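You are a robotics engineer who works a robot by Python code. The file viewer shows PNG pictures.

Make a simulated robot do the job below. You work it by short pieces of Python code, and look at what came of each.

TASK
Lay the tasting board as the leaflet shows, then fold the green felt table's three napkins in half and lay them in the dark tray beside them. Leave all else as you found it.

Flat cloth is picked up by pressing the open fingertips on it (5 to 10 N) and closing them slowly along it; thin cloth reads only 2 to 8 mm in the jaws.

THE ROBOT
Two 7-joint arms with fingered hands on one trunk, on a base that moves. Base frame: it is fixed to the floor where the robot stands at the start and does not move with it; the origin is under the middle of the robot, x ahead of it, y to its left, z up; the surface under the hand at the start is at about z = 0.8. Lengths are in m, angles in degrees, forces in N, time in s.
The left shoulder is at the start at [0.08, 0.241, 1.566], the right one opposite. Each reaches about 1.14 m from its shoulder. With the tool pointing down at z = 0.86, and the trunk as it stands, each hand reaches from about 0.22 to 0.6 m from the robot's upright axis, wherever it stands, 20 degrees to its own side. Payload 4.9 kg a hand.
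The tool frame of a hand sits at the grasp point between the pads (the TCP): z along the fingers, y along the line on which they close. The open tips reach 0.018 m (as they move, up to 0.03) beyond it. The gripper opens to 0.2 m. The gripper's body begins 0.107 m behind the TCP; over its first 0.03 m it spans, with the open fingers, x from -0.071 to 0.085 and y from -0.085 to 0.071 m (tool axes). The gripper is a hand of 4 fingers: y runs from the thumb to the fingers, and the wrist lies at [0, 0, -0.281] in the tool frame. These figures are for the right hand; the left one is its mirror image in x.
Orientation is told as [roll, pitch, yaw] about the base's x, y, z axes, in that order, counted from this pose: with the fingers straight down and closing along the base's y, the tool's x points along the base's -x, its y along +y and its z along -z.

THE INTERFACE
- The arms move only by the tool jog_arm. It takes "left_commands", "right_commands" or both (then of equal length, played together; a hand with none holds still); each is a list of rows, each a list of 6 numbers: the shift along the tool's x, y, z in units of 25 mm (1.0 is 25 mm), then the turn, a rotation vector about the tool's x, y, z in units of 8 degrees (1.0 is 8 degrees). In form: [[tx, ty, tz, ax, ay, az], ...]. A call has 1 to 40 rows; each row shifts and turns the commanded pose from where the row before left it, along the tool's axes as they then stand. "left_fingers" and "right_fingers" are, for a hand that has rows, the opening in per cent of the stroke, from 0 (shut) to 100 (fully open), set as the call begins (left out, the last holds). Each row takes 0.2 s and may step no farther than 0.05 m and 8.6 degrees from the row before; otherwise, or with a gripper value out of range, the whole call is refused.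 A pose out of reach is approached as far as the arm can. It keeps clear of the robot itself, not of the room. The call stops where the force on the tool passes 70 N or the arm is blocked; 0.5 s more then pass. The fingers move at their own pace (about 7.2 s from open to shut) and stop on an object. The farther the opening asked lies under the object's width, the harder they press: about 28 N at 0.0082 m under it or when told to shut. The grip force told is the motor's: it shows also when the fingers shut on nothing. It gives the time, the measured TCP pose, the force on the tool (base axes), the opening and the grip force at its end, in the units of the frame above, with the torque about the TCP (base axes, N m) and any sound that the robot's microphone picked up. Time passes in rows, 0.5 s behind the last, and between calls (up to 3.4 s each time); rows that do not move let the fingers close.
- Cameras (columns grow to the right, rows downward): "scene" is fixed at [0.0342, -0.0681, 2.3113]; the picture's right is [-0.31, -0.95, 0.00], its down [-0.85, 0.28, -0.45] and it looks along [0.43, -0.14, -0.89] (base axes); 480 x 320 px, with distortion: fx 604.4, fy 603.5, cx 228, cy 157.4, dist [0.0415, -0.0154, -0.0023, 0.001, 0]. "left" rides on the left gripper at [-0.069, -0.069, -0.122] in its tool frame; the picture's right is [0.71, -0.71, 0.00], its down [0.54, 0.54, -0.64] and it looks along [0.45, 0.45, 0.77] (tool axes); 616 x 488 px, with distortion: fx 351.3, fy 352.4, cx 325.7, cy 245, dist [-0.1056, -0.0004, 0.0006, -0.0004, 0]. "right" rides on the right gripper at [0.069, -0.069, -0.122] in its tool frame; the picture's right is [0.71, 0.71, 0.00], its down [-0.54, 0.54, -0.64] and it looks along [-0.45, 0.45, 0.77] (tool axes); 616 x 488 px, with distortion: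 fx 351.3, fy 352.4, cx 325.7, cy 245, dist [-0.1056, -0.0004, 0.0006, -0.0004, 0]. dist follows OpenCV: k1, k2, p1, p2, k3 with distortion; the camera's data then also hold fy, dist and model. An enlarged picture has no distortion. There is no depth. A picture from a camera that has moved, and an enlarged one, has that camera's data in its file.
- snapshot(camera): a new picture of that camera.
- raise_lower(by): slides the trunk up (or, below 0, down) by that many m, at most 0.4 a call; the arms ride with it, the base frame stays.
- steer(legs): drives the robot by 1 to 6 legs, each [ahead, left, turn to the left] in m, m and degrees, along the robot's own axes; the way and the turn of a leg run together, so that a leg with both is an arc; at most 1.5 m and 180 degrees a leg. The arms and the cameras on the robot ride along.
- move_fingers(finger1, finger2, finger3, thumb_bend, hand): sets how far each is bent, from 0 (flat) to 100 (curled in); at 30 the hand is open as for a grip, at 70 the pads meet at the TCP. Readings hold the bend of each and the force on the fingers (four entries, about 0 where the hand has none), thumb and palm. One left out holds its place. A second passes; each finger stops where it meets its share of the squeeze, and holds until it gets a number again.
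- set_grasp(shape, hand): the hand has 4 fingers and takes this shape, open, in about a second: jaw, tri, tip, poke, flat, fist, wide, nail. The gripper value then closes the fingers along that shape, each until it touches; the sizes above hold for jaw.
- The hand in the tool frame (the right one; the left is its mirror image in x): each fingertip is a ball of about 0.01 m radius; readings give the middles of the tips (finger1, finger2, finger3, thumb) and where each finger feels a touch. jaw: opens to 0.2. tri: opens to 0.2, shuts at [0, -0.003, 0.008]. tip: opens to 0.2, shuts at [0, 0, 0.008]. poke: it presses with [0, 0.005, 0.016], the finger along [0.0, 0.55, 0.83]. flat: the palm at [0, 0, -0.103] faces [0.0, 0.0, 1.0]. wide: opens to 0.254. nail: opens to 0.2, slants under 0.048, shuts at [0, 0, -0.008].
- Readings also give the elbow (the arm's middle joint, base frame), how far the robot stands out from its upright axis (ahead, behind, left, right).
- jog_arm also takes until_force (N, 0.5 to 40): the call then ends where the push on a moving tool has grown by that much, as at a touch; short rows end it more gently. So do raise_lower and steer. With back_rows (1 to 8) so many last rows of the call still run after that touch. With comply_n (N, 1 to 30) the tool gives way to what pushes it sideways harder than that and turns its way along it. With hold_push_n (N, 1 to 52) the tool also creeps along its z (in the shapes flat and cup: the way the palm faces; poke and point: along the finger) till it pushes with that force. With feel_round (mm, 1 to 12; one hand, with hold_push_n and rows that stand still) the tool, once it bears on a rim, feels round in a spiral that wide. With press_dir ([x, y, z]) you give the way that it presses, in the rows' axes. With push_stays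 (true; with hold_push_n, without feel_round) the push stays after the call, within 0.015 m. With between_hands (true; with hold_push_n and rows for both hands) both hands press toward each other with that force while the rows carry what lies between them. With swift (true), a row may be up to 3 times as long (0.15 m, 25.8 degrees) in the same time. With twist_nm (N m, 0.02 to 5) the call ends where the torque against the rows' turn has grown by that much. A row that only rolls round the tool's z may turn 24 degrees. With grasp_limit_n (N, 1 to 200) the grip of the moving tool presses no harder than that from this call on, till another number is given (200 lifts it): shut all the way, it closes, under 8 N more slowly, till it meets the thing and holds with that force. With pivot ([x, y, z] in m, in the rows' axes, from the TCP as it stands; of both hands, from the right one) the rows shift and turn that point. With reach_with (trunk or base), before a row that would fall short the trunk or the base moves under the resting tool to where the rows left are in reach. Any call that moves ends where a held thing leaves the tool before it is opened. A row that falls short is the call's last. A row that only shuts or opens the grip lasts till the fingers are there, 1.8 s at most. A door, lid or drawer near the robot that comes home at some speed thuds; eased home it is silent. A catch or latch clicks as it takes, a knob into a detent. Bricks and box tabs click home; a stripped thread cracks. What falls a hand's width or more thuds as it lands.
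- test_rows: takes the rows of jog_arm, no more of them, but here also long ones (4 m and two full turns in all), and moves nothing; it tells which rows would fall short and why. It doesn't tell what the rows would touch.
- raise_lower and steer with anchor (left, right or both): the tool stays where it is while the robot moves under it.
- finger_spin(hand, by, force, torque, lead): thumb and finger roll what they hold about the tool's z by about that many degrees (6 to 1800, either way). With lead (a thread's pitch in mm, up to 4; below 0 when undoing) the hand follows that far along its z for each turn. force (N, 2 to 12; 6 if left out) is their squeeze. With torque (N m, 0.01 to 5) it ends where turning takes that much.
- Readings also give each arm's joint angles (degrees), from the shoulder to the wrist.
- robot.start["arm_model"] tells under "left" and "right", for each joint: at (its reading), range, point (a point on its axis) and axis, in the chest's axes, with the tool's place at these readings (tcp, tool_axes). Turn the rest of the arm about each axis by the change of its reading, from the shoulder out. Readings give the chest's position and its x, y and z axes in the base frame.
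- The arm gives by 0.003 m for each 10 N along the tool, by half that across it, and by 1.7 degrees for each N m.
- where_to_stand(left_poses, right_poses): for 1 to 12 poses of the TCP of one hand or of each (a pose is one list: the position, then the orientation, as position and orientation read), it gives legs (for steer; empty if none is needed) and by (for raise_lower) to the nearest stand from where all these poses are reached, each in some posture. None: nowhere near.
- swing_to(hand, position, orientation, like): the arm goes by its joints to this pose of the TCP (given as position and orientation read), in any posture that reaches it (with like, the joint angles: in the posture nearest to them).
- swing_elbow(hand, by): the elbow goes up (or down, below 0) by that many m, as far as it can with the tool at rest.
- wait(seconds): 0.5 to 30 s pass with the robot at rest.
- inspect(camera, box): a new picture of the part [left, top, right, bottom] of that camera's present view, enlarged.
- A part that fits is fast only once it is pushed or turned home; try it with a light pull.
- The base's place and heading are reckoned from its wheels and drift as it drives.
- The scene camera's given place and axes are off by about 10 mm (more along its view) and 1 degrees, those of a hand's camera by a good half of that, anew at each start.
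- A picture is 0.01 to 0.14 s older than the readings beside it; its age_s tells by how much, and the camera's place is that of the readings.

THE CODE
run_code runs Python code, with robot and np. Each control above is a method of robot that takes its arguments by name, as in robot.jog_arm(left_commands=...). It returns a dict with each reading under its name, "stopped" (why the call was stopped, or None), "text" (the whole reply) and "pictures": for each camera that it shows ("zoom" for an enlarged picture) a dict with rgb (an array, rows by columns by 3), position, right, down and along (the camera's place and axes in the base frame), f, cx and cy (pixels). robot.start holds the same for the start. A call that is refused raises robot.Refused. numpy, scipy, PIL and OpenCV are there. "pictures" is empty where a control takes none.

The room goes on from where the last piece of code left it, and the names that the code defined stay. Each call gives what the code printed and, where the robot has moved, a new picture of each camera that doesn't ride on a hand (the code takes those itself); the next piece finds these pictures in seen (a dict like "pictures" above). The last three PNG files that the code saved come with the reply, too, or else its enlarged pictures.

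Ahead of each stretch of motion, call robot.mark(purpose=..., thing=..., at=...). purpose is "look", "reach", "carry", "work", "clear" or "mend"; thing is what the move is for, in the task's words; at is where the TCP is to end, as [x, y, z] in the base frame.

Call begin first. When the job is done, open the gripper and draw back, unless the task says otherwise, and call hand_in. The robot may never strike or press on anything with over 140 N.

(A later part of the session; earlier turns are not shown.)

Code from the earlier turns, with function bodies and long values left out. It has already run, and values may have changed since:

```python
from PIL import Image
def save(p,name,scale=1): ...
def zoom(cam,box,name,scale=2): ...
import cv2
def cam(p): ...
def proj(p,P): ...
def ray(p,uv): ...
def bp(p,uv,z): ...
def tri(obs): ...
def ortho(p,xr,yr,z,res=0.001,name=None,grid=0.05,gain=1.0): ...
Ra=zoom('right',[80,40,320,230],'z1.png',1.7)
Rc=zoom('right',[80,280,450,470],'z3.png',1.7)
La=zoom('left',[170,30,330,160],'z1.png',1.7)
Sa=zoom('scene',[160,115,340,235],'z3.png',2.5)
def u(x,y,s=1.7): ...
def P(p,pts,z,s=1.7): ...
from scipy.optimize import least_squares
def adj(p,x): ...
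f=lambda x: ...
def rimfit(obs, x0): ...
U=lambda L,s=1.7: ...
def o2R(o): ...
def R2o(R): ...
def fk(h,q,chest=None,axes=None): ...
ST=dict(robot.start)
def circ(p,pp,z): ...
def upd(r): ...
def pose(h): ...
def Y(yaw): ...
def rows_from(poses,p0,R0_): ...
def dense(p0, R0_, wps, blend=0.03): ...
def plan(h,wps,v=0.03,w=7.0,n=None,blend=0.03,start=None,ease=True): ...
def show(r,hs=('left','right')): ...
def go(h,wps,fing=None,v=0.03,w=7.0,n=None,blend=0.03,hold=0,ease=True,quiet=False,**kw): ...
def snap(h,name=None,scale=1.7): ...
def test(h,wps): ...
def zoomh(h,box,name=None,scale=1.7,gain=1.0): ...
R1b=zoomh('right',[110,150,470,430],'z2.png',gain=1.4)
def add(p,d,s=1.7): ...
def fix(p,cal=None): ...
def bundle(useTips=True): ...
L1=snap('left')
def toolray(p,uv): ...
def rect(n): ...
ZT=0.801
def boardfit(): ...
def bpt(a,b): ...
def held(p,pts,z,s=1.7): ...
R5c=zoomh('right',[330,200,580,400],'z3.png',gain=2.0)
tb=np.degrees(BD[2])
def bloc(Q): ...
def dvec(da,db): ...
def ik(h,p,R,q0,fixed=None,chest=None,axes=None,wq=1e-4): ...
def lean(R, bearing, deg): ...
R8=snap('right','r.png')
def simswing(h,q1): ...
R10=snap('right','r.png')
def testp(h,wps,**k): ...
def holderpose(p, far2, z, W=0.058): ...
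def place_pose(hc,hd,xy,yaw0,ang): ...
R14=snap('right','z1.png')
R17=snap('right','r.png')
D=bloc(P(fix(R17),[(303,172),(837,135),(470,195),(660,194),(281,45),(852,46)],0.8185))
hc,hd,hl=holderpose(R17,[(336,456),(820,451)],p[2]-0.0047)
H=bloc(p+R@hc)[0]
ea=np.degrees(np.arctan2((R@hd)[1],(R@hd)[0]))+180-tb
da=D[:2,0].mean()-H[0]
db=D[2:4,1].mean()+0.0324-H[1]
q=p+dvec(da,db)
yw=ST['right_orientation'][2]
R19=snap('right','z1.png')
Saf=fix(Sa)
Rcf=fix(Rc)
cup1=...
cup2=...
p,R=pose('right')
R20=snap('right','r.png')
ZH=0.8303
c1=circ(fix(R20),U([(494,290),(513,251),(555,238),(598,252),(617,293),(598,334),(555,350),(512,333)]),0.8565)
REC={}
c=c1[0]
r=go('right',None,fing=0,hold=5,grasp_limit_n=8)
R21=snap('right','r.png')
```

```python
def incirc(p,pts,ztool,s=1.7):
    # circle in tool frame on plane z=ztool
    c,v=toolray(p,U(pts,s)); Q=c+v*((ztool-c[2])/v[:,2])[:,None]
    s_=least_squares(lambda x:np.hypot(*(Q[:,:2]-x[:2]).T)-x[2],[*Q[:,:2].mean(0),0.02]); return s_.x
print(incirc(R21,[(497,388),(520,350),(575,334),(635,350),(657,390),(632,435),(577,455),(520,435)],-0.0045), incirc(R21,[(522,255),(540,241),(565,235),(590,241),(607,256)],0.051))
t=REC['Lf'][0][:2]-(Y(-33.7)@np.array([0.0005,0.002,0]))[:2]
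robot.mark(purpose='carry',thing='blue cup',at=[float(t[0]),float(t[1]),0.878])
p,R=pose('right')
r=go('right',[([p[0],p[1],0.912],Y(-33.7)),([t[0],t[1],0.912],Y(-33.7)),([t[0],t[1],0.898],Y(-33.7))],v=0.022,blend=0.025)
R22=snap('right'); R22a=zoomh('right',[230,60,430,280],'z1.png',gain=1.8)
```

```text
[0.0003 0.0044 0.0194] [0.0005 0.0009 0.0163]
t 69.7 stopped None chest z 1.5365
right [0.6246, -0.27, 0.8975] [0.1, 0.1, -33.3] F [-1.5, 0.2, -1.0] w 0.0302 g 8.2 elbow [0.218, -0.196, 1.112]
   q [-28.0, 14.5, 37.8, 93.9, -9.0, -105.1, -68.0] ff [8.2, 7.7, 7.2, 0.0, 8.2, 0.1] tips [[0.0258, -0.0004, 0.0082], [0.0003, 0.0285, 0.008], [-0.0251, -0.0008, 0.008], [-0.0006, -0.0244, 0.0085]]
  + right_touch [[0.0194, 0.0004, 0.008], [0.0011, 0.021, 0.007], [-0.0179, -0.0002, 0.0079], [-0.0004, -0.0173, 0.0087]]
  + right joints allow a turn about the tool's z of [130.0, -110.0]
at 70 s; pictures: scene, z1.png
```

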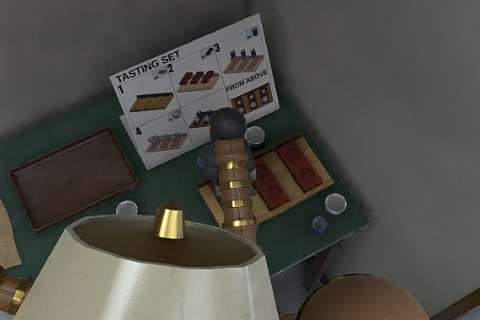

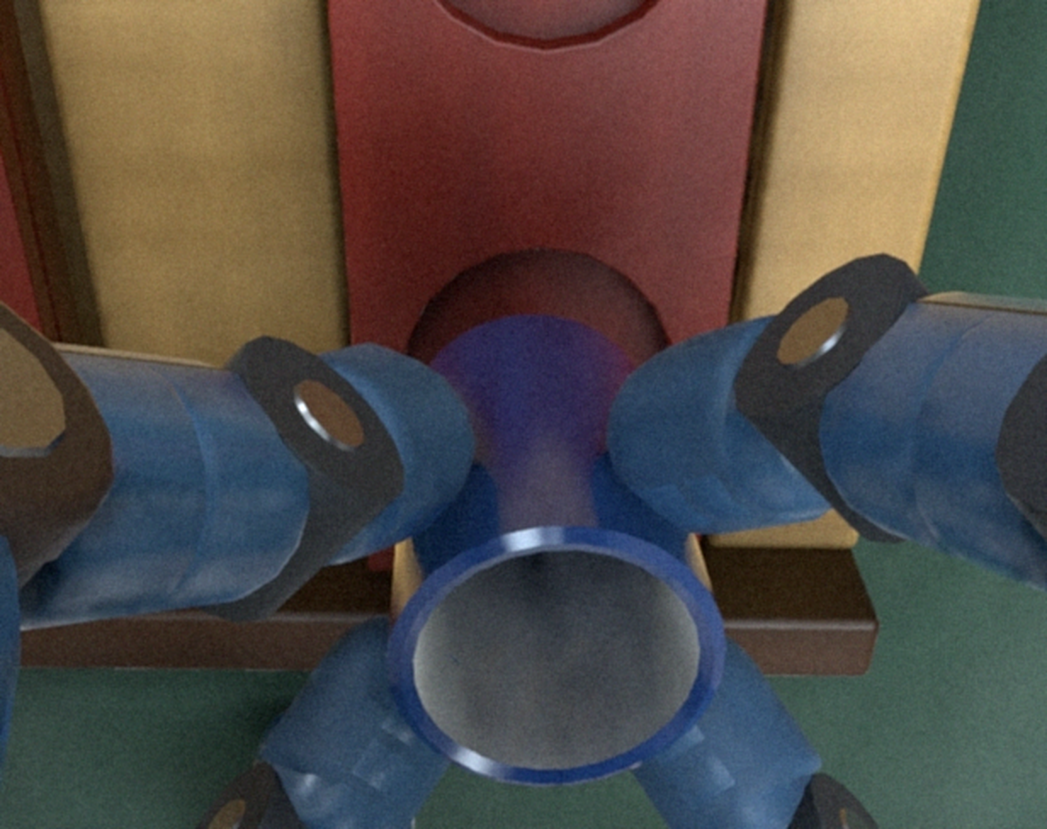

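```python
def circR(p,pts,z,r,s=1.7):
    Q=P(fix(p),pts,z,s)[:,:2]; o=p['tcp'][0][:2]; s_=least_squares(lambda x:np.hypot(*(Q-x).T)-r,o); return s_.x,np.abs(s_.fun).max()
p,R=pose('right')
rc=circR(R22a,[(408,350),(430,300),(478,263),(540,249),(605,263),(650,302),(670,345)],ZH,0.0215); print('recess',rc,REC['Lf'][0])
cb=circR(R22a,[(432,362),(460,334),(500,318),(540,314),(580,322),(615,345),(632,368)],p[2]-0.051,0.0178); print('foot',cb, circ(fix(R22a),U([(432,362),(460,334),(500,318),(540,314),(580,322),(615,345),(632,368)]),p[2]-0.051))
print('top',circ(fix(R22a),U([(386,660),(430,575),(550,526),(680,565),(726,655),(680,742),(555,786),(430,745)]),p[2]+0.0045))
d=rc[0]-cb[0]; print(d)
assert np.linalg.norm(d)<0.004
r=go('right',[([p[0]+d[0],p[1]+d[1],0.888],Y(-33.5)),([p[0]+d[0],p[1]+d[1],0.874],Y(-33.5))],v=0.004,blend=0.004,until_force=5,ease=False)
R23a=zoomh('right',[230,60,430,280],'z1.png',gain=1.8)
```

```text
recess (array([ 0.6266, -0.2664]), np.float64(0.00025770661422711005)) [ 0.6254 -0.2669  0.0215]
foot (array([ 0.6264, -0.2683]), np.float64(0.00021816396327745124)) (array([ 0.626 , -0.2684,  0.0174]), np.float64(0.00013797914030358113))
top (array([ 0.6274, -0.2659,  0.0194]), np.float64(0.00038999582357214166))
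[0.0002 0.0019]
t 71.7 stopped stopped in row 6 (right hand): the force on the tool changed by as much as was asked; the commanded pose now lies on the row's line, as far along as the tool got chest z 1.5365
right [0.6252, -0.2681, 0.8769] [0.1, 0.1, -33.3] F [-1.3, -0.5, 0.0] w 0.0302 g 8.6 elbow [0.216, -0.198, 1.111]
   q [-27.9, 14.0, 37.6, 91.4, -8.6, -102.4, -67.4] ff [9.1, 8.4, 7.8, 0.1, 9.1, 0.0] tips [[0.0258, -0.0004, 0.0082], [0.0003, 0.0285, 0.008], [-0.0251, -0.0008, 0.008], [-0.0006, -0.0244, 0.0085]]
  + right_touch [[0.0186, 0.0007, 0.0075], [0.0004, 0.0213, 0.0068], [-0.0177, -0.0004, 0.0075], [0.0006, -0.0165, 0.0096]]
  + right joints allow a turn about the tool's z of [150.0, -110.0]
  + stopped in row 6 (right hand) the force on the tool changed by as much as was asked; the commanded pose now lies on the row's line, as far along as the tool got
at 72 s; pictures: scene, z1.png
```

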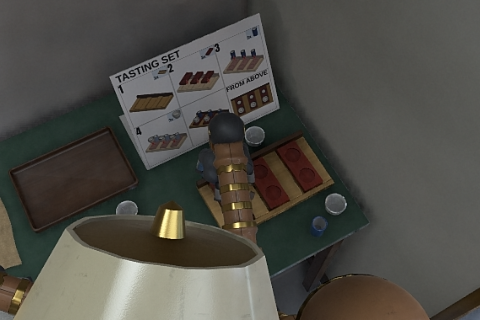

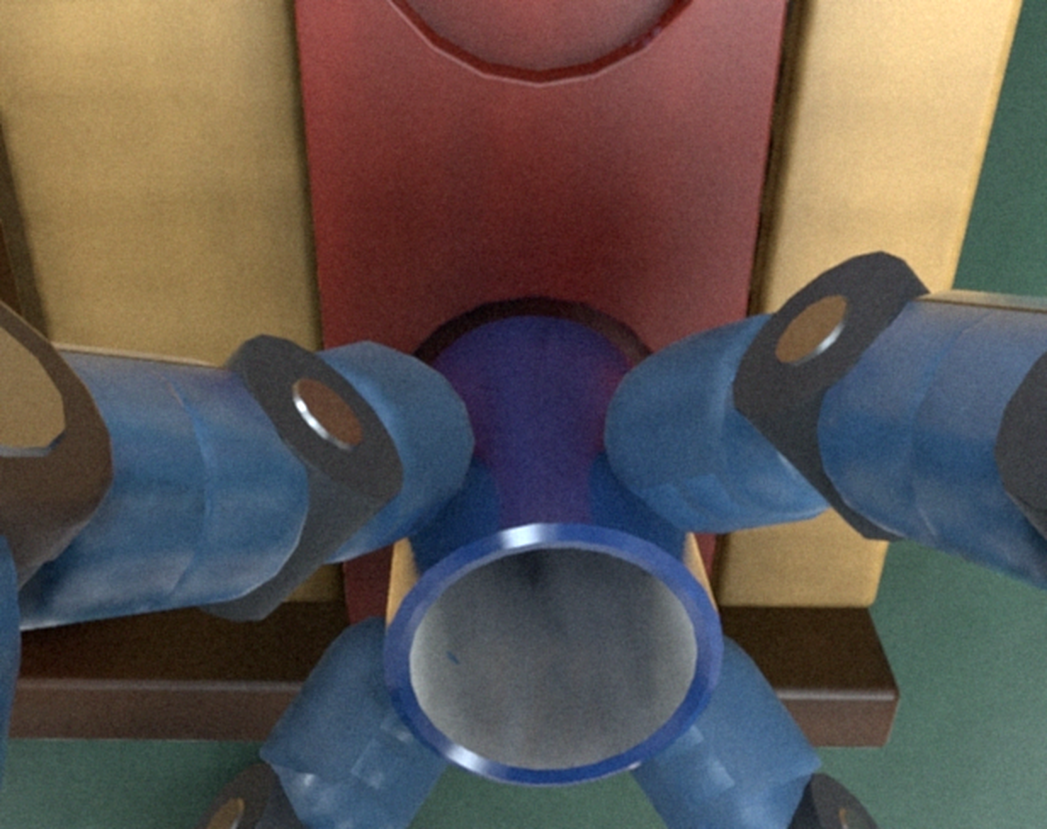

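```python
robot.mark(purpose='clear',thing='blue cup',at=[0.625,-0.268,0.92])
r=go('right',None,fing=30,hold=5,quiet=True); print(r['stopped'],ST['right_width'])
c=cup2[0]
robot.mark(purpose='reach',thing='blue cup',at=[float(c[0]),float(c[1]),0.852])
p,R=pose('right')
r=go('right',[([p[0],p[1],0.925],Y(-33.7)),([c[0],c[1],0.925],Y(-33.7)),([c[0],c[1],0.895],Y(-33.7))],v=0.024,blend=0.02)
R24=snap('right','r.png')
```

```text
None 0.0599
t 76.2 stopped None chest z 1.5366
right [0.739, -0.2879, 0.8949] [0.1, 0.2, -33.8] F [-0.7, 1.0, -0.5] w 0.0599 g 0.0 elbow [0.333, -0.186, 1.17]
   q [-17.5, 30.8, 35.3, 71.1, -17.2, -96.6, -72.1] ff [0.0, 0.0, 0.0, 0.0, 0.0, 0.0] tips [[0.0386, 0.0, 0.0087], [-0.0004, 0.0398, 0.0083], [-0.0396, 0.0007, 0.0077], [-0.0001, -0.0396, 0.0079]]
  + right joints allow a turn about the tool's z of [270.0, -110.0]
at 76 s; pictures: scene, r.png
```

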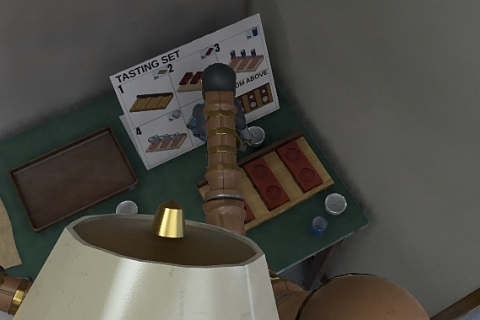

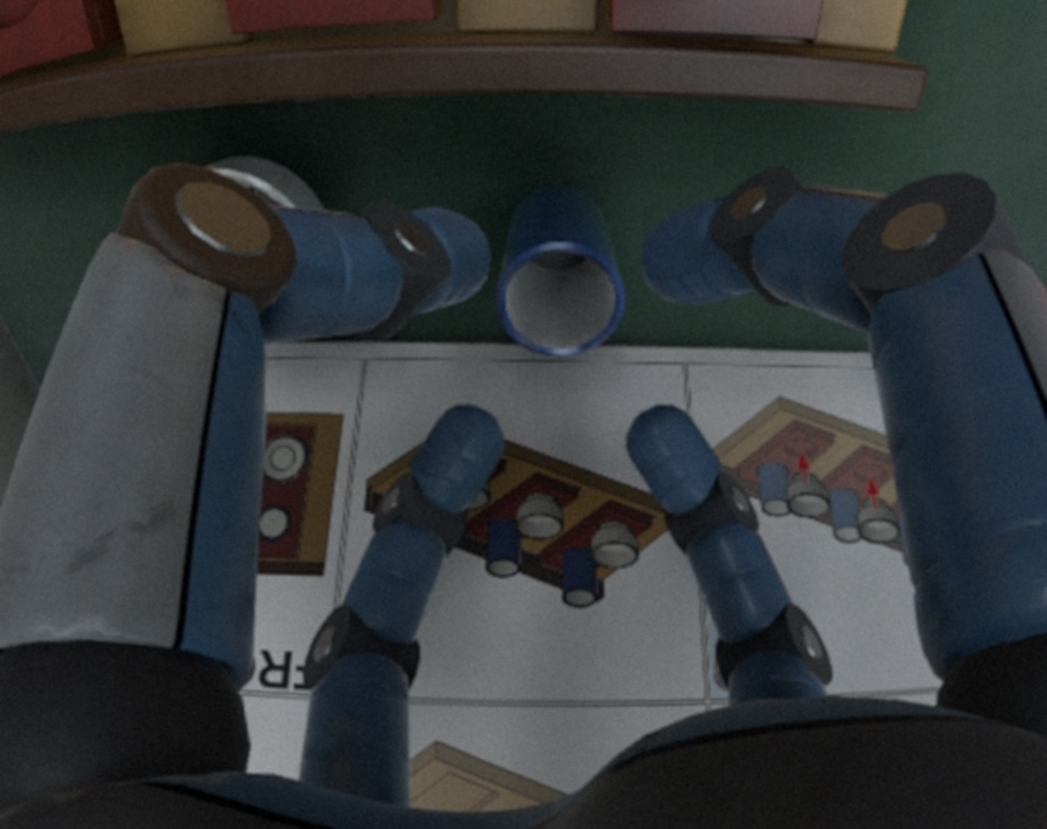

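```python
c,e=circ(fix(R24),U([(497,295),(517,254),(560,241),(605,255),(625,298),(605,340),(561,357),(516,339)]),0.8565); print(c,e)
assert np.linalg.norm(c[:2]-cup2[0][:2])<0.004
r=go('right',[([c[0],c[1],0.852],Y(-33.7))],v=0.012,quiet=True)
r=go('right',None,fing=0,hold=5,grasp_limit_n=8)
assert ST['right_width']>0.025 and min(np.array(ST['right_finger forces'])[[0,1,2,4]])>2
t=REC['Mf'][0][:2]+[0.001,0.0005]-(Y(-33.7)@np.array([0.0003,0.001,0]))[:2]
robot.mark(purpose='carry',thing='blue cup',at=[float(t[0]),float(t[1]),0.877])
p,R=pose('right')
r=go('right',[([p[0],p[1],0.915],Y(-33.7)),([t[0],t[1],0.915],Y(-33.7)),([t[0],t[1],0.898],Y(-33.7))],v=0.022,blend=0.025)
R25a=zoomh('right',[230,60,430,280],'z1.png',gain=1.8)
```

```text
[ 0.7385 -0.288   0.0195] 0.0004591163544702785
t 80.1 stopped None chest z 1.5366
right [0.7392, -0.2877, 0.8519] [0.1, -0.1, -33.8] F [-0.5, -0.1, -0.3] w 0.0328 g 5.8 elbow [0.331, -0.192, 1.168]
   q [-16.4, 30.3, 35.0, 65.5, -16.7, -90.7, -71.2] ff [5.0, 5.2, 5.3, 0.0, 4.7, 0.1] tips [[0.0278, 0.0007, 0.0077], [0.0, 0.0276, 0.0083], [-0.0238, -0.0001, 0.0089], [0.0006, -0.0258, 0.008]]
  + left_mean force [0.29, 0.62, -0.47]
  + right_mean force [-0.81, 0.58, 0.04]
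  + right_touch [[0.0198, -0.0014, 0.0077], [0.0002, 0.0185, 0.0072], [-0.0157, 0.0015, 0.0079], [0.0018, -0.0176, 0.0076]]
  + right joints allow a turn about the tool's z of [270.0, -110.0]
t 82.8 stopped None chest z 1.5367
right [0.6424, -0.3717, 0.8984] [-0.2, -0.2, -33.8] F [-0.6, 0.0, -0.5] w 0.0328 g 5.3 elbow [0.257, -0.216, 1.125]
   q [-16.1, 19.0, 37.8, 88.6, -12.1, -103.2, -79.3] ff [5.2, 5.2, 6.0, 0.0, 4.6, 0.1] tips [[0.0278, 0.0007, 0.0077], [0.0, 0.0276, 0.0083], [-0.0238, -0.0001, 0.0089], [0.0006, -0.0258, 0.008]]
  + right_touch [[0.0207, -0.0009, 0.0079], [-0.0002, 0.0188, 0.0071], [-0.0161, 0.0013, 0.0075], [0.0023, -0.0182, 0.0078]]
  + right joints allow a turn about the tool's z of [290.0, -100.0]
at 83 s; pictures: scene, z1.png
```

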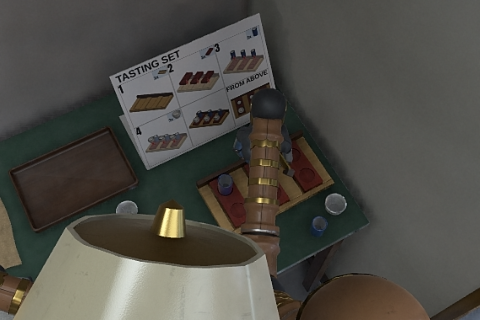

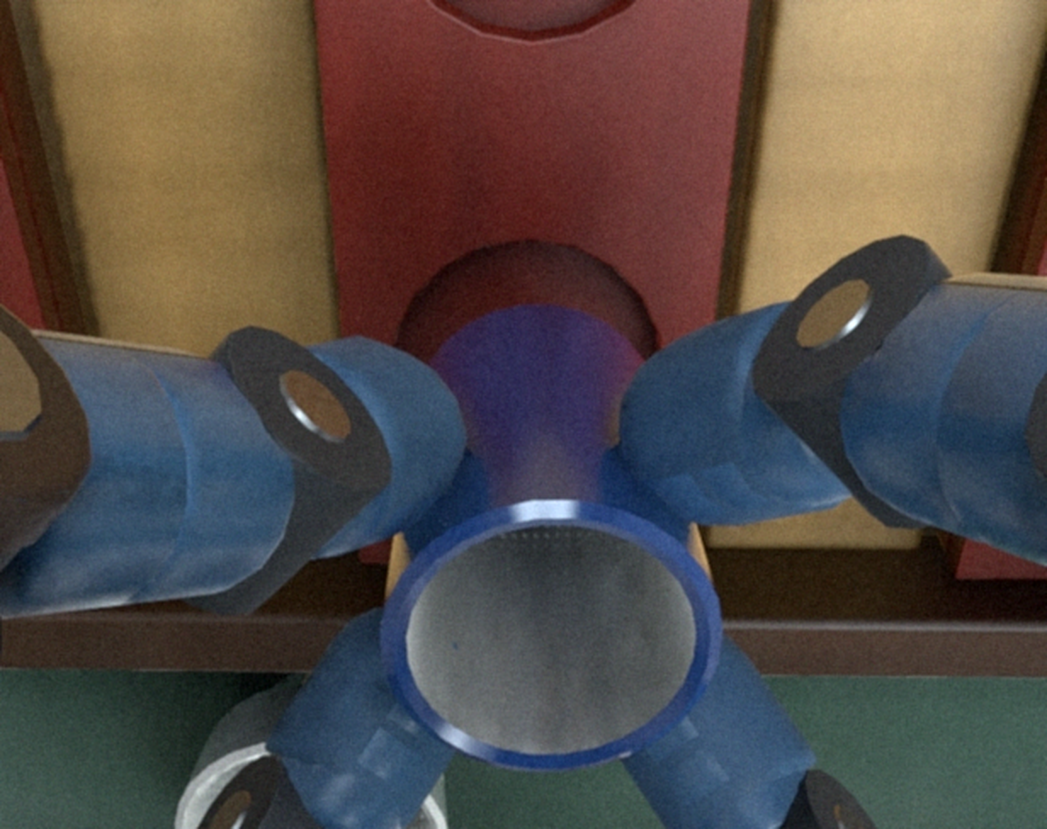

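```python
p,R=pose('right')
rc=circR(R25a,[(397,343),(420,291),(468,254),(530,240),(594,254),(640,294),(661,345)],ZH,0.0215); print('recess',rc,REC['Mf'][0])
cb=circR(R25a,[(430,362),(460,326),(500,309),(540,304),(582,312),(618,334),(642,362)],p[2]-0.051,0.0178); print('foot',cb)
d=rc[0]-cb[0]; print(d); assert np.linalg.norm(d)<0.004
r=go('right',[([p[0]+d[0],p[1]+d[1],0.888],Y(-33.7)),([p[0]+d[0],p[1]+d[1],0.874],Y(-33.7))],v=0.004,blend=0.004,until_force=5,ease=False)
R26a=zoomh('right',[230,60,430,280],'z1.png',gain=1.8)
assert ST['right_position'][2]<0.879
robot.mark(purpose='clear',thing='blue cup',at=[0.642,-0.372,0.92])
r=go('right',None,fing=30,hold=5,quiet=True); print(r['stopped'],ST['right_width'])
cup3=circ(fix(Ra),U([(654,490),(690,421),(755,405),(840,438),(876,520),(845,588),(775,612),(690,577)]),0.8565)[0]; print(cup3)
p,R=pose('right'); t=REC['Rf'][0]
print(testp('right',[([p[0],p[1],0.925],Y(-33.7)),([cup3[0],cup3[1],0.925],Y(-33.7)),([cup3[0],cup3[1],0.852],Y(-33.7)),([cup3[0],cup3[1],0.915],Y(-33.7)),([t[0],t[1],0.915],Y(-33.7)),([t[0],t[1],0.875],Y(-33.7))],v=0.03))
```

```text
recess (array([ 0.644 , -0.3703]), np.float64(0.00017436699169292788)) [ 0.6427 -0.3713  0.0216]
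foot (array([ 0.6429, -0.3698]), np.float64(0.00023740556083506545))
[ 0.0011 -0.0005]
t 84.9 stopped stopped in row 7 (right hand): the force on the tool changed by as much as was asked; the commanded pose now lies on the row's line, as far along as the tool got chest z 1.5366
right [0.6446, -0.3724, 0.8769] [0.3, 0.0, -33.7] F [-0.4, 0.5, -0.8] w 0.0326 g 7.4 elbow [0.256, -0.219, 1.124]
   q [-15.4, 18.9, 37.8, 85.7, -11.3, -100.4, -79.2] ff [6.4, 6.0, 6.5, 0.1, 6.1, 0.1] tips [[0.0281, -0.0011, 0.0072], [0.0, 0.0276, 0.0083], [-0.0238, 0.0001, 0.0074], [0.0006, -0.0258, 0.008]]
  + right_touch [[0.0208, -0.0003, 0.007], [0.0002, 0.0188, 0.0083], [-0.016, -0.0002, 0.008], [0.002, -0.0181, 0.0075]]
  + right joints allow a turn about the tool's z of [290.0, -100.0]
  + stopped in row 7 (right hand) the force on the tool changed by as much as was asked; the commanded pose now lies on the row's line, as far along as the tool got
None 0.0598
[ 0.4491 -0.4602  0.0195]
every row is in reach
at 87 s; pictures: scene, z1.png
```

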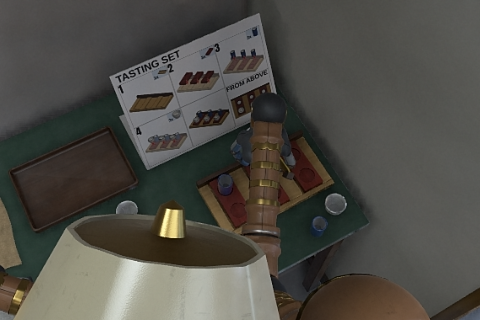

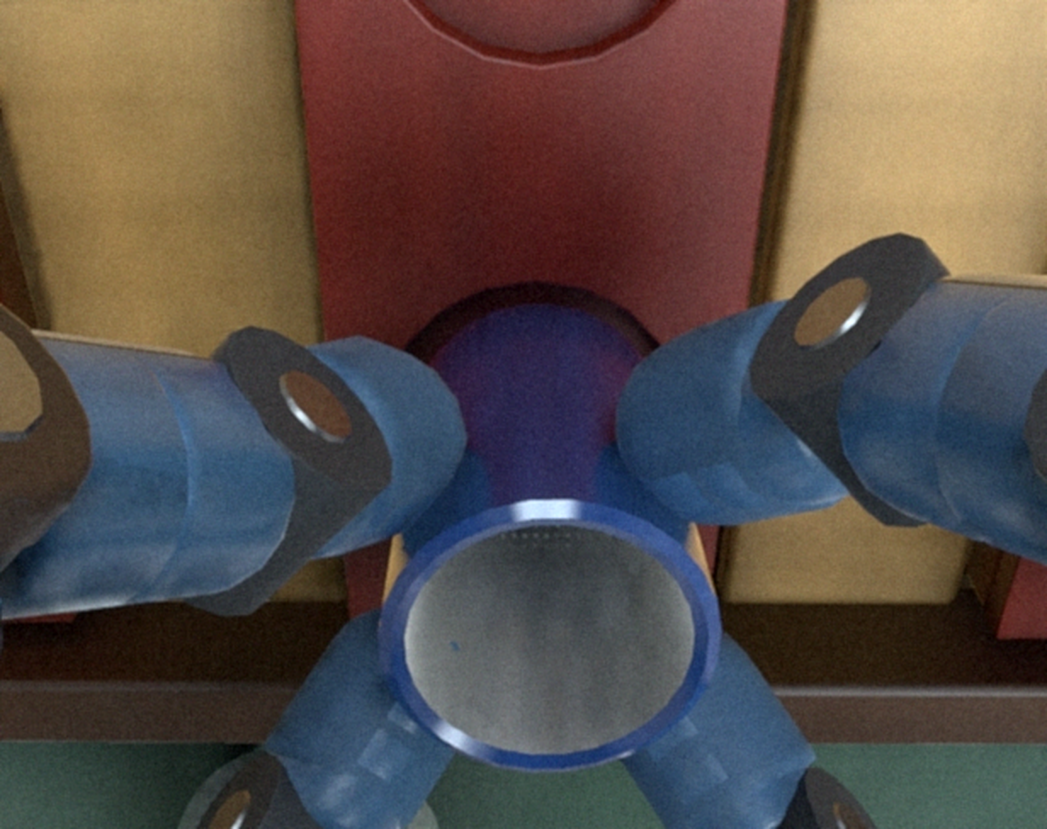

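```python
robot.mark(purpose='reach',thing='blue cup',at=[float(cup3[0]),float(cup3[1]),0.852])
p,R=pose('right')
r=go('right',[([p[0],p[1],0.925],Y(-33.7)),([cup3[0],cup3[1],0.918],Y(-33.7)),([cup3[0],cup3[1],0.895],Y(-33.7))],v=0.028,blend=0.02)
R27=snap('right','r.png'); print(ST['stands out'])
```

```text
t 89.9 stopped None chest z 1.5367
right [0.4497, -0.4602, 0.8954] [-0.2, 0.0, -33.8] F [-2.4, 0.9, -1.0] w 0.0599 g 0.1 elbow [0.09, -0.266, 1.089]
   q [-11.5, -3.4, 40.3, 110.8, 2.2, -108.0, -84.3] ff [0.0, 0.0, 0.0, 0.0, 0.0, 0.0] tips [[0.0391, 0.0003, 0.0084], [0.0003, 0.0387, 0.0088], [-0.0396, 0.0001, 0.0079], [-0.0007, -0.0403, 0.008]]
  + right joints allow a turn about the tool's z of [250.0, -90.0]
[0.54, 0.3, 0.4, 0.54]
at 90 s; pictures: scene, r.png
```

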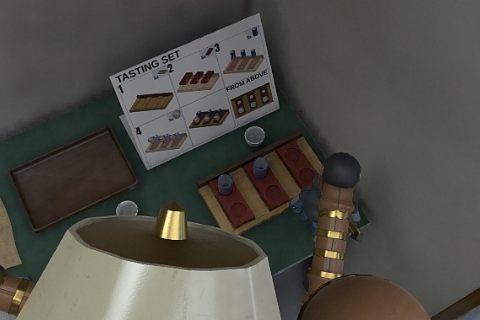

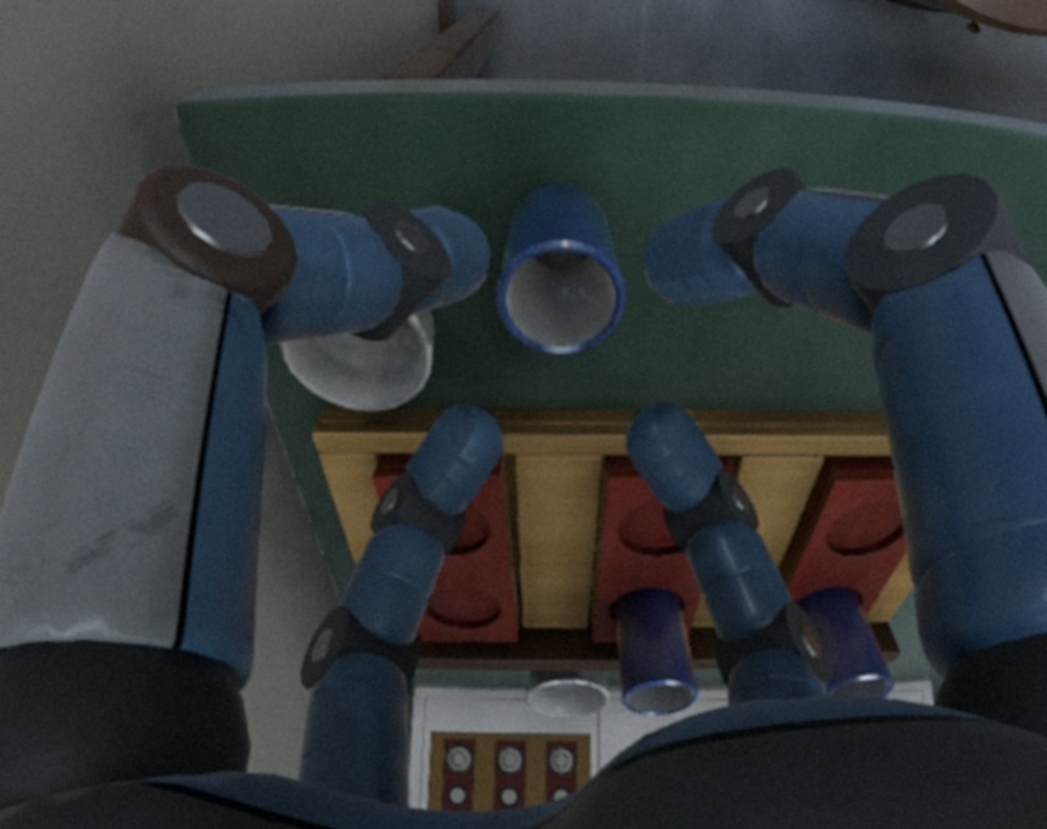

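```python
c,e=circ(fix(R27),U([(497,293),(517,253),(561,240),(606,254),(626,296),(606,338),(562,355),(516,337)]),0.8565); print(c,e)
assert np.linalg.norm(c[:2]-cup3[:2])<0.004
r=go('right',[([c[0],c[1],0.852],Y(-33.7))],v=0.012,quiet=True)
r=go('right',None,fing=0,hold=5,grasp_limit_n=8)
assert ST['right_width']>0.025 and min(np.array(ST['right_finger forces'])[[0,1,2,4]])>2
t=REC['Rf'][0][:2]+[0.001,0.0]-(Y(-33.7)@np.array([0.0003,0.001,0]))[:2]
robot.mark(purpose='carry',thing='blue cup',at=[float(t[0]),float(t[1]),0.877])
p,R=pose('right')
r=go('right',[([p[0],p[1],0.912],Y(-33.7)),([t[0],t[1],0.912],Y(-33.7)),([t[0],t[1],0.898],Y(-33.7))],v=0.025,blend=0.025)
R28a=zoomh('right',[230,60,430,280],'z1.png',gain=1.8)
```

```text
[ 0.4491 -0.4603  0.0195] 0.00041616199091874806
t 94.5 stopped None chest z 1.5367
right [0.449, -0.46, 0.8522] [-0.2, 0.0, -33.8] F [-1.0, 0.4, -0.5] w 0.0337 g 8.1 elbow [0.081, -0.268, 1.089]
   q [-11.5, -4.7, 39.5, 105.8, 2.9, -102.0, -83.4] ff [5.9, 8.4, 5.9, 0.0, 8.4, 0.1] tips [[0.0262, -0.0001, 0.0065], [0.0008, 0.0249, 0.0076], [-0.0271, 0.0008, 0.0082], [0.0005, -0.0256, 0.0083]]
  + left_mean force [1.4, -0.14, -0.4]
  + right_mean force [-1.08, 0.32, -0.31]
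  + right_touch [[0.0189, -0.0006, 0.0063], [-0.0007, 0.0183, 0.008], [-0.0197, -0.0013, 0.0072], [0.0002, -0.02, 0.0074]]
  + right joints allow a turn about the tool's z of [250.0, -90.0]
t 97.5 stopped None chest z 1.5364
right [0.6617, -0.4738, 0.8981] [0.3, 0.2, -33.3] F [-0.9, -0.4, -1.1] w 0.0331 g 7.4 elbow [0.311, -0.247, 1.152]
   q [-5.1, 26.8, 40.3, 79.0, -16.8, -99.6, -91.6] ff [5.6, 9.1, 5.8, 0.1, 8.8, 0.0] tips [[0.0252, -0.0001, 0.008], [0.0008, 0.0249, 0.0076], [-0.0271, 0.0008, 0.0082], [0.0005, -0.0256, 0.0083]]
  + right_touch [[0.0194, 0.0004, 0.0082], [-0.0003, 0.0169, 0.0085], [-0.0203, -0.0013, 0.0073], [-0.0005, -0.019, 0.0076]]
  + right joints allow a turn about the tool's z of [290.0, -90.0]
at 98 s; pictures: scene, z1.png
```

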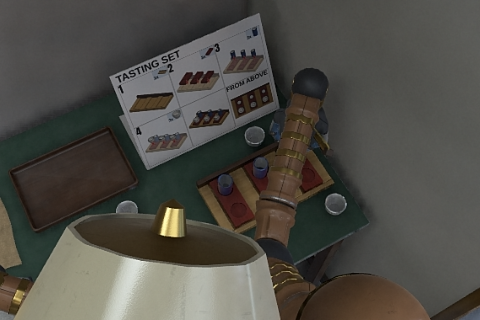

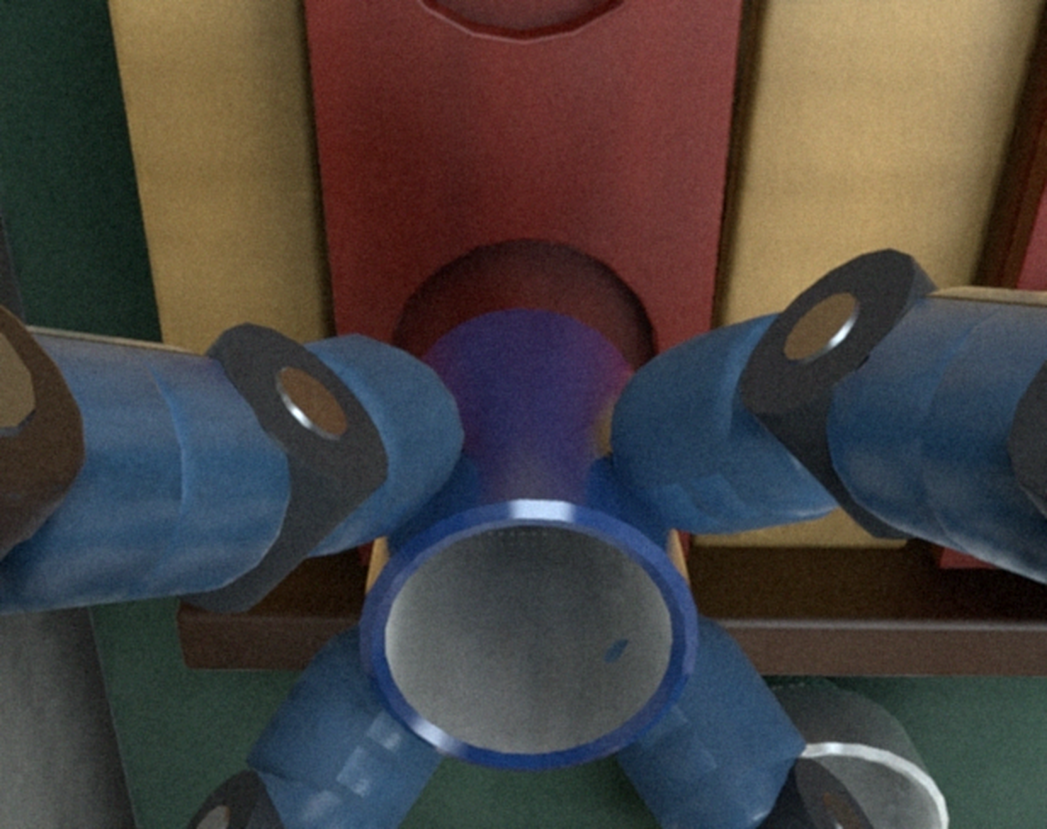

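```python
p,R=pose('right')
rc=circR(R28a,[(392,340),(415,290),(462,253),(525,239),(588,253),(634,293),(657,350)],ZH,0.0215); print('recess',rc,REC['Rf'][0])
cb=circR(R28a,[(420,360),(452,328),(490,313),(528,308),(570,316),(606,338),(633,372)],p[2]-0.051,0.0178); print('foot',cb)
d=rc[0]-cb[0]; print(d); assert np.linalg.norm(d)<0.004
r=go('right',[([p[0]+d[0],p[1]+d[1],0.888],Y(-33.7)),([p[0]+d[0],p[1]+d[1],0.874],Y(-33.7))],v=0.004,blend=0.004,until_force=5,ease=False)
assert ST['right_position'][2]<0.879
robot.mark(purpose='clear',thing='blue cup',at=[0.662,-0.474,0.92])
r=go('right',None,fing=34,hold=5,quiet=True); print(r['stopped'],ST['right_width'])
bf=rimfit([(fix(Sa),U([(565,135),(632,73),(700,135),(632,196),(585,90),(680,92)],2.5)),(fix(Rc),U([(184,293),(230,268),(285,283),(309,314),(270,336),(210,324)])),(fix(R27),U([(527,696),(566,679),(608,697),(568,717)]))],[0.74,-0.39,0.84,0.03]); print(bf)
c=bf[0]
robot.mark(purpose='reach',thing='white bowl',at=[float(c[0]),float(c[1]),0.837])
p,R=pose('right')
r=go('right',[([p[0],p[1],0.925],Y(-33.7)),([c[0],c[1],0.925],Y(-33.7)),([c[0],c[1],0.885],Y(-33.7))],v=0.024,blend=0.02)
R29=snap('right','r.png')
```

```text
recess (array([ 0.6633, -0.4726]), np.float64(0.00021122380916140104)) [ 0.6616 -0.4737  0.0213]
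foot (array([ 0.6632, -0.4731]), np.float64(0.00014056596805373314))
[0.0001 0.0005]
t 99.6 stopped stopped in row 7 (right hand): the force on the tool changed by as much as was asked; the commanded pose now lies on the row's line, as far along as the tool got chest z 1.5363
right [0.6632, -0.4737, 0.8783] [-0.1, 0.1, -33.8] F [-0.3, 1.4, 0.4] w 0.0321 g 8.2 elbow [0.31, -0.249, 1.151]
   q [-4.7, 26.6, 39.9, 76.4, -16.9, -96.9, -90.5] ff [5.0, 10.4, 5.3, 0.0, 9.5, 0.0] tips [[0.0252, -0.0001, 0.008], [0.0008, 0.0249, 0.0076], [-0.0271, 0.0008, 0.0082], [0.0005, -0.0256, 0.0083]]
  + right_touch [[0.019, -0.0002, 0.0081], [-0.0001, 0.0181, 0.0088], [-0.019, -0.0016, 0.0081], [-0.0003, -0.0186, 0.0083]]
  + right joints allow a turn about the tool's z of [290.0, -90.0]
  + stopped in row 7 (right hand) the force on the tool changed by as much as was asked; the commanded pose now lies on the row's line, as far along as the tool got
None 0.0686
(array([ 0.7517, -0.3928,  0.8358,  0.0283]), np.float64(0.0015672017069907444))
t 104.2 stopped None chest z 1.5363
right [0.751, -0.3924, 0.8847] [-0.1, 0.0, -33.8] F [0.6, 0.5, -0.6] w 0.0688 g 0.1 elbow [0.366, -0.228, 1.19]
   q [-7.5, 35.2, 37.1, 63.2, -20.4, -92.3, -81.3] ff [0.0, 0.0, 0.0, 0.0, 0.0, 0.1] tips [[0.0437, 0.0005, 0.0085], [0.0001, 0.044, 0.0081], [-0.0445, -0.0004, 0.0078], [0.0001, -0.0444, 0.0082]]
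  + right joints allow a turn about the tool's z of [270.0, -100.0]
at 104 s; pictures: scene, r.png
```

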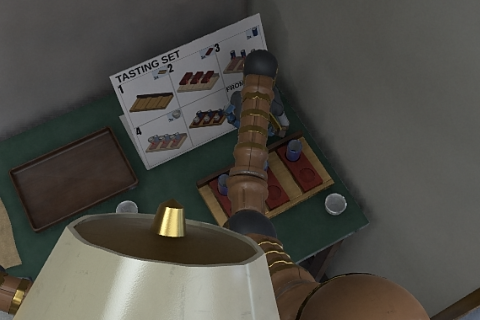

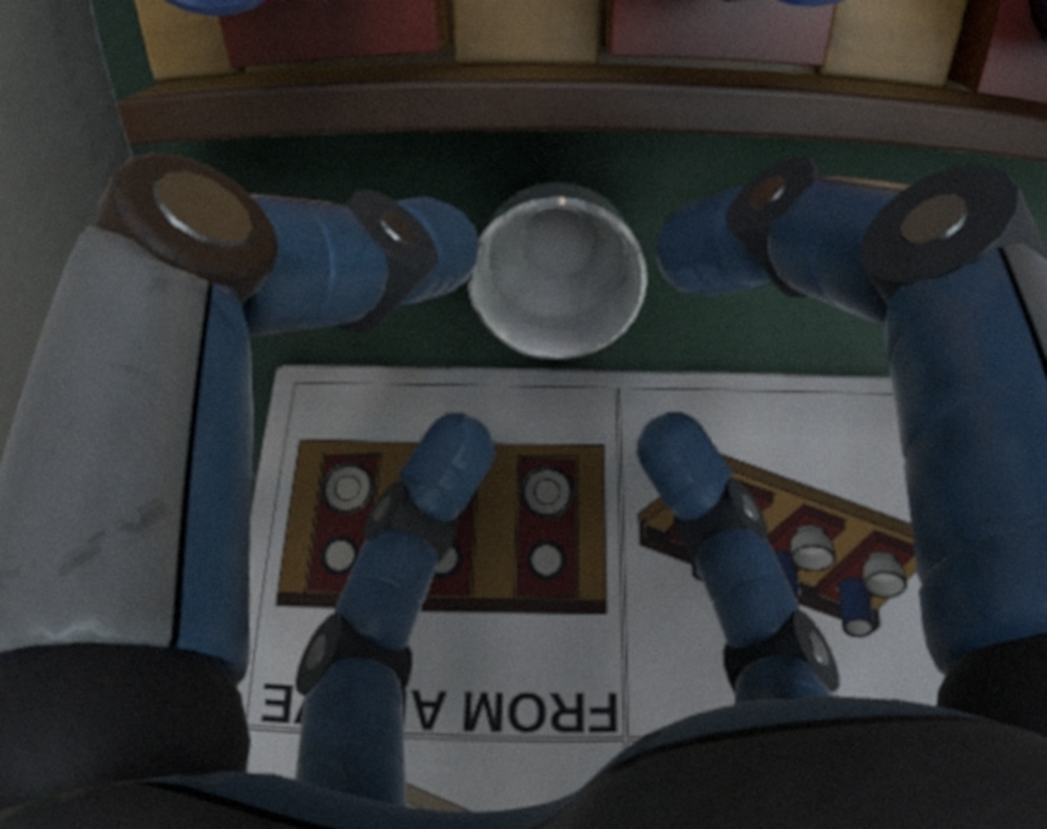

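```python
ZB=0.8362
c,e=circ(fix(R29),U([(468,275),(492,220),(558,196),(622,220),(647,275),(622,335),(558,359),(494,335)]),ZB); print(c,e,bloc(c))
for z in (0.835,0.84,0.845): print('rail',z,bloc(P(fix(R29),[(450,83),(450,130),(700,132)],z)).ravel(), bloc(P(fix(R22a),[(800,622),(800,672)],z)).ravel())
# bowl profile from side view (left bowl in R1b)
bl=circ(fix(L1),U([(269,232),(292,178),(355,153),(428,185),(456,255),(432,311),(375,331),(300,300)]),ZB)[0]; print('left bowl',bl, circ(fix(La),U([(258,400),(300,268),(440,195),(600,236),(738,450),(680,636),(545,693),(370,632)]),ZB))
def drawc(p,circles,name,scale=1.7,box=None,gain=1.5):
    im=np.clip(np.array(Image.fromarray(p['rgb'].astype(np.uint8)).resize((int(p['rgb'].shape[1]*scale),int(p['rgb'].shape[0]*scale)),Image.LANCZOS))*gain,0,255).astype(np.uint8)
    for (x,y,z,r_) in circles:
        a=np.linspace(0,2*np.pi,40); uv=(proj(fix(p),np.c_[x+r_*np.cos(a),y+r_*np.sin(a),np.full(40,z)])+.5)*scale-.5
        for q in uv: cv2.circle(im,(int(round(q[0])),int(round(q[1]))),1,(255,255,0),-1)
    if box: im=im[box[1]:box[3],box[0]:box[2]]
    Image.fromarray(im).save(name)
drawc(R1b,[(bl[0],bl[1],ZB,0.0285),(bl[0],bl[1],0.82,0.0275),(bl[0],bl[1],ZT,0.0178)],'z1.png',6,box=(200,1650,900,2300),gain=1.2)
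```

```text
[ 0.7503 -0.3938  0.0282] 0.00032657946542685723 [[ 0.1336 -0.0457]]
rail 0.835 [ 0.0751 -0.0739  0.0871 -0.0751  0.0876 -0.0068] [0.0806 0.1508 0.092  0.1525]
rail 0.84 [ 0.0743 -0.0731  0.0859 -0.0742  0.0864 -0.008 ] [0.0769 0.1493 0.088  0.151 ]
rail 0.845 [ 0.0734 -0.0724  0.0848 -0.0734  0.0852 -0.0092] [0.0733 0.1478 0.084  0.1495]
left bowl [ 0.6451 -0.0014  0.0287] (array([ 0.6453, -0.0016,  0.0283]), np.float64(0.00019274872776788368))
at 104 s; pictures: z1.png
```

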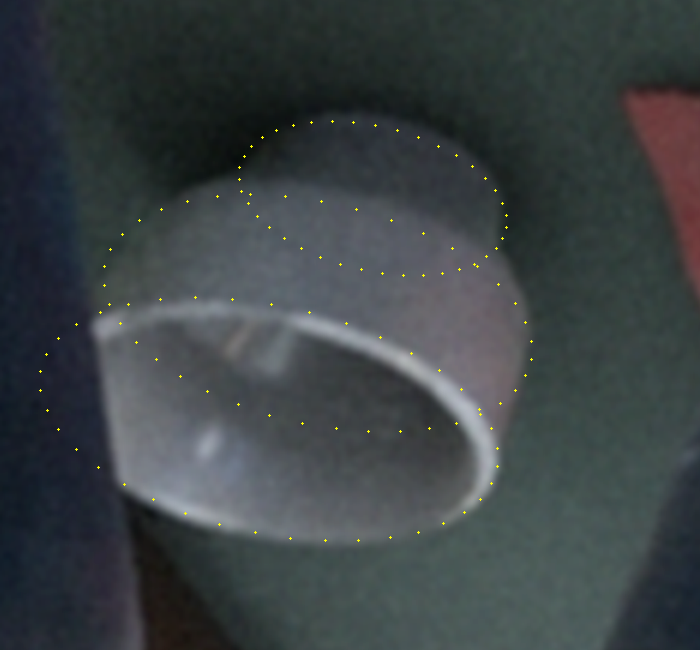

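```python
c_,v_=toolray(R29,U([(461,446),(411,520),(360,655)])); print(c_+v_*(-c_[1]/v_[:,1])[:,None])
RB=lean(Y(-33.7),tb+180,6); print(RB[:,2])
tipc=np.array([c[0],c[1],0.8293])+dvec(0.002,0)   # centre of the four tips
tp=tipc-RB@np.array([0,0,0.008]); print(tp)
r=go('right',[(tp+[0,0,0.025],RB),(tp,RB)],v=0.008,blend=0.008,until_force=5)
R30=snap('right','r.png')
```

```text
[[-0.042   0.      0.0073]
 [-0.0621  0.     -0.0087]
 [-0.0734  0.     -0.0467]]
[-0.1025 -0.0204 -0.9945]
[ 0.7531 -0.3932  0.8373]
t 106.8 stopped None chest z 1.5363
right [0.7542, -0.393, 0.837] [-4.1, 3.9, -34.0] F [-0.9, 0.6, -0.7] w 0.0688 g 0.2 elbow [0.397, -0.25, 1.218]
   q [-2.5, 40.5, 34.6, 45.9, -25.1, -86.1, -77.6] ff [0.1, 0.0, 0.1, 0.0, 0.0, 0.0] tips [[0.0437, 0.0005, 0.0085], [0.0001, 0.044, 0.0081], [-0.0445, -0.0004, 0.0078], [0.0001, -0.0444, 0.0082]]
  + right joints allow a turn about the tool's z of [260.0, -100.0]
at 107 s; pictures: scene, r.png
```

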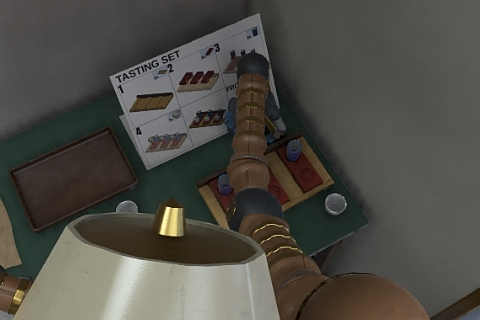

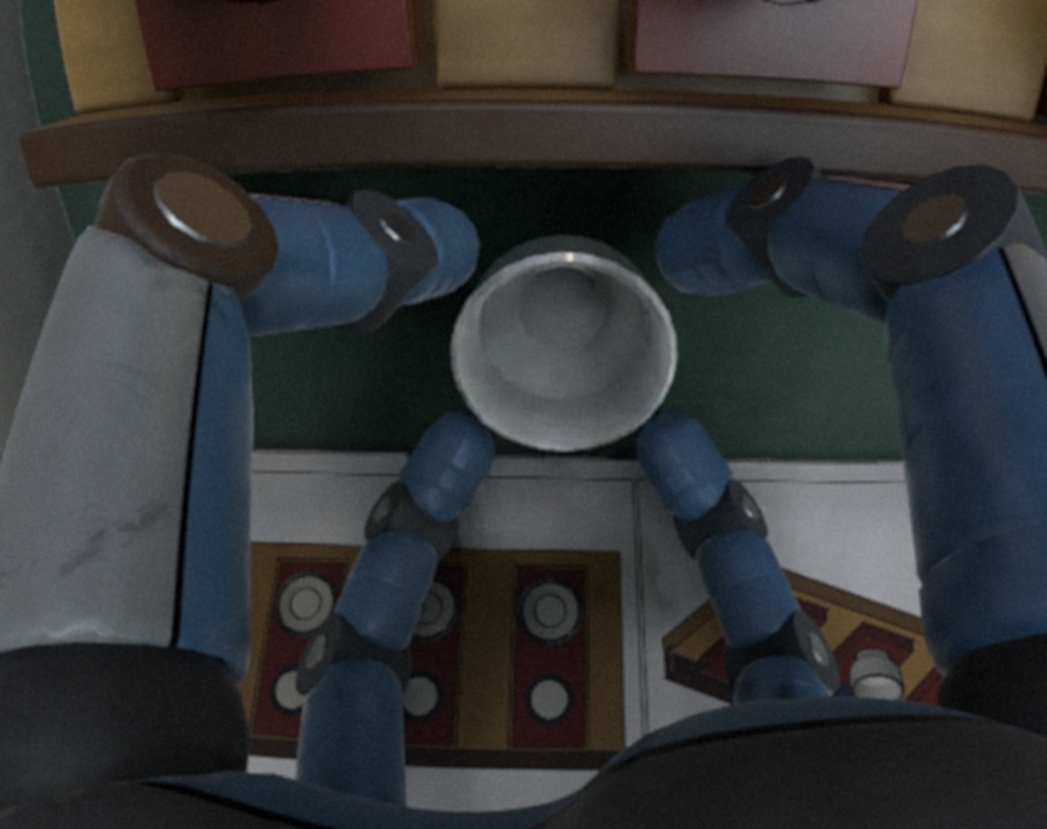

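```python
r=go('right',None,fing=5,hold=5,grasp_limit_n=8)
R31=snap('right'); R31a=zoomh('right',[230,100,430,300],'z1.png',gain=1.6)
```

```text
t 108.8 stopped None chest z 1.5363
right [0.7544, -0.3934, 0.8369] [-4.1, 3.9, -34.0] F [-1.9, 0.4, -0.7] w 0.0478 g 7.6 elbow [0.397, -0.251, 1.219]
   q [-2.4, 40.5, 34.6, 45.8, -25.1, -86.0, -77.6] ff [7.0, 7.9, 7.2, 0.0, 7.9, 0.0] tips [[0.0325, 0.0004, 0.0084], [-0.0005, 0.0351, 0.0084], [-0.033, -0.0002, 0.0079], [-0.0002, -0.0325, 0.008]]
  + left_mean force [0.05, -1.27, -0.94]
  + right_mean force [-1.35, 0.33, -0.26]
  + right_touch [[0.0253, 0.0012, 0.0064], [0.0023, 0.0277, 0.0077], [-0.0255, -0.0018, 0.0073], [-0.0011, -0.0248, 0.0075]]
  + right joints allow a turn about the tool's z of [260.0, -100.0]
at 109 s; pictures: scene, z1.png
```

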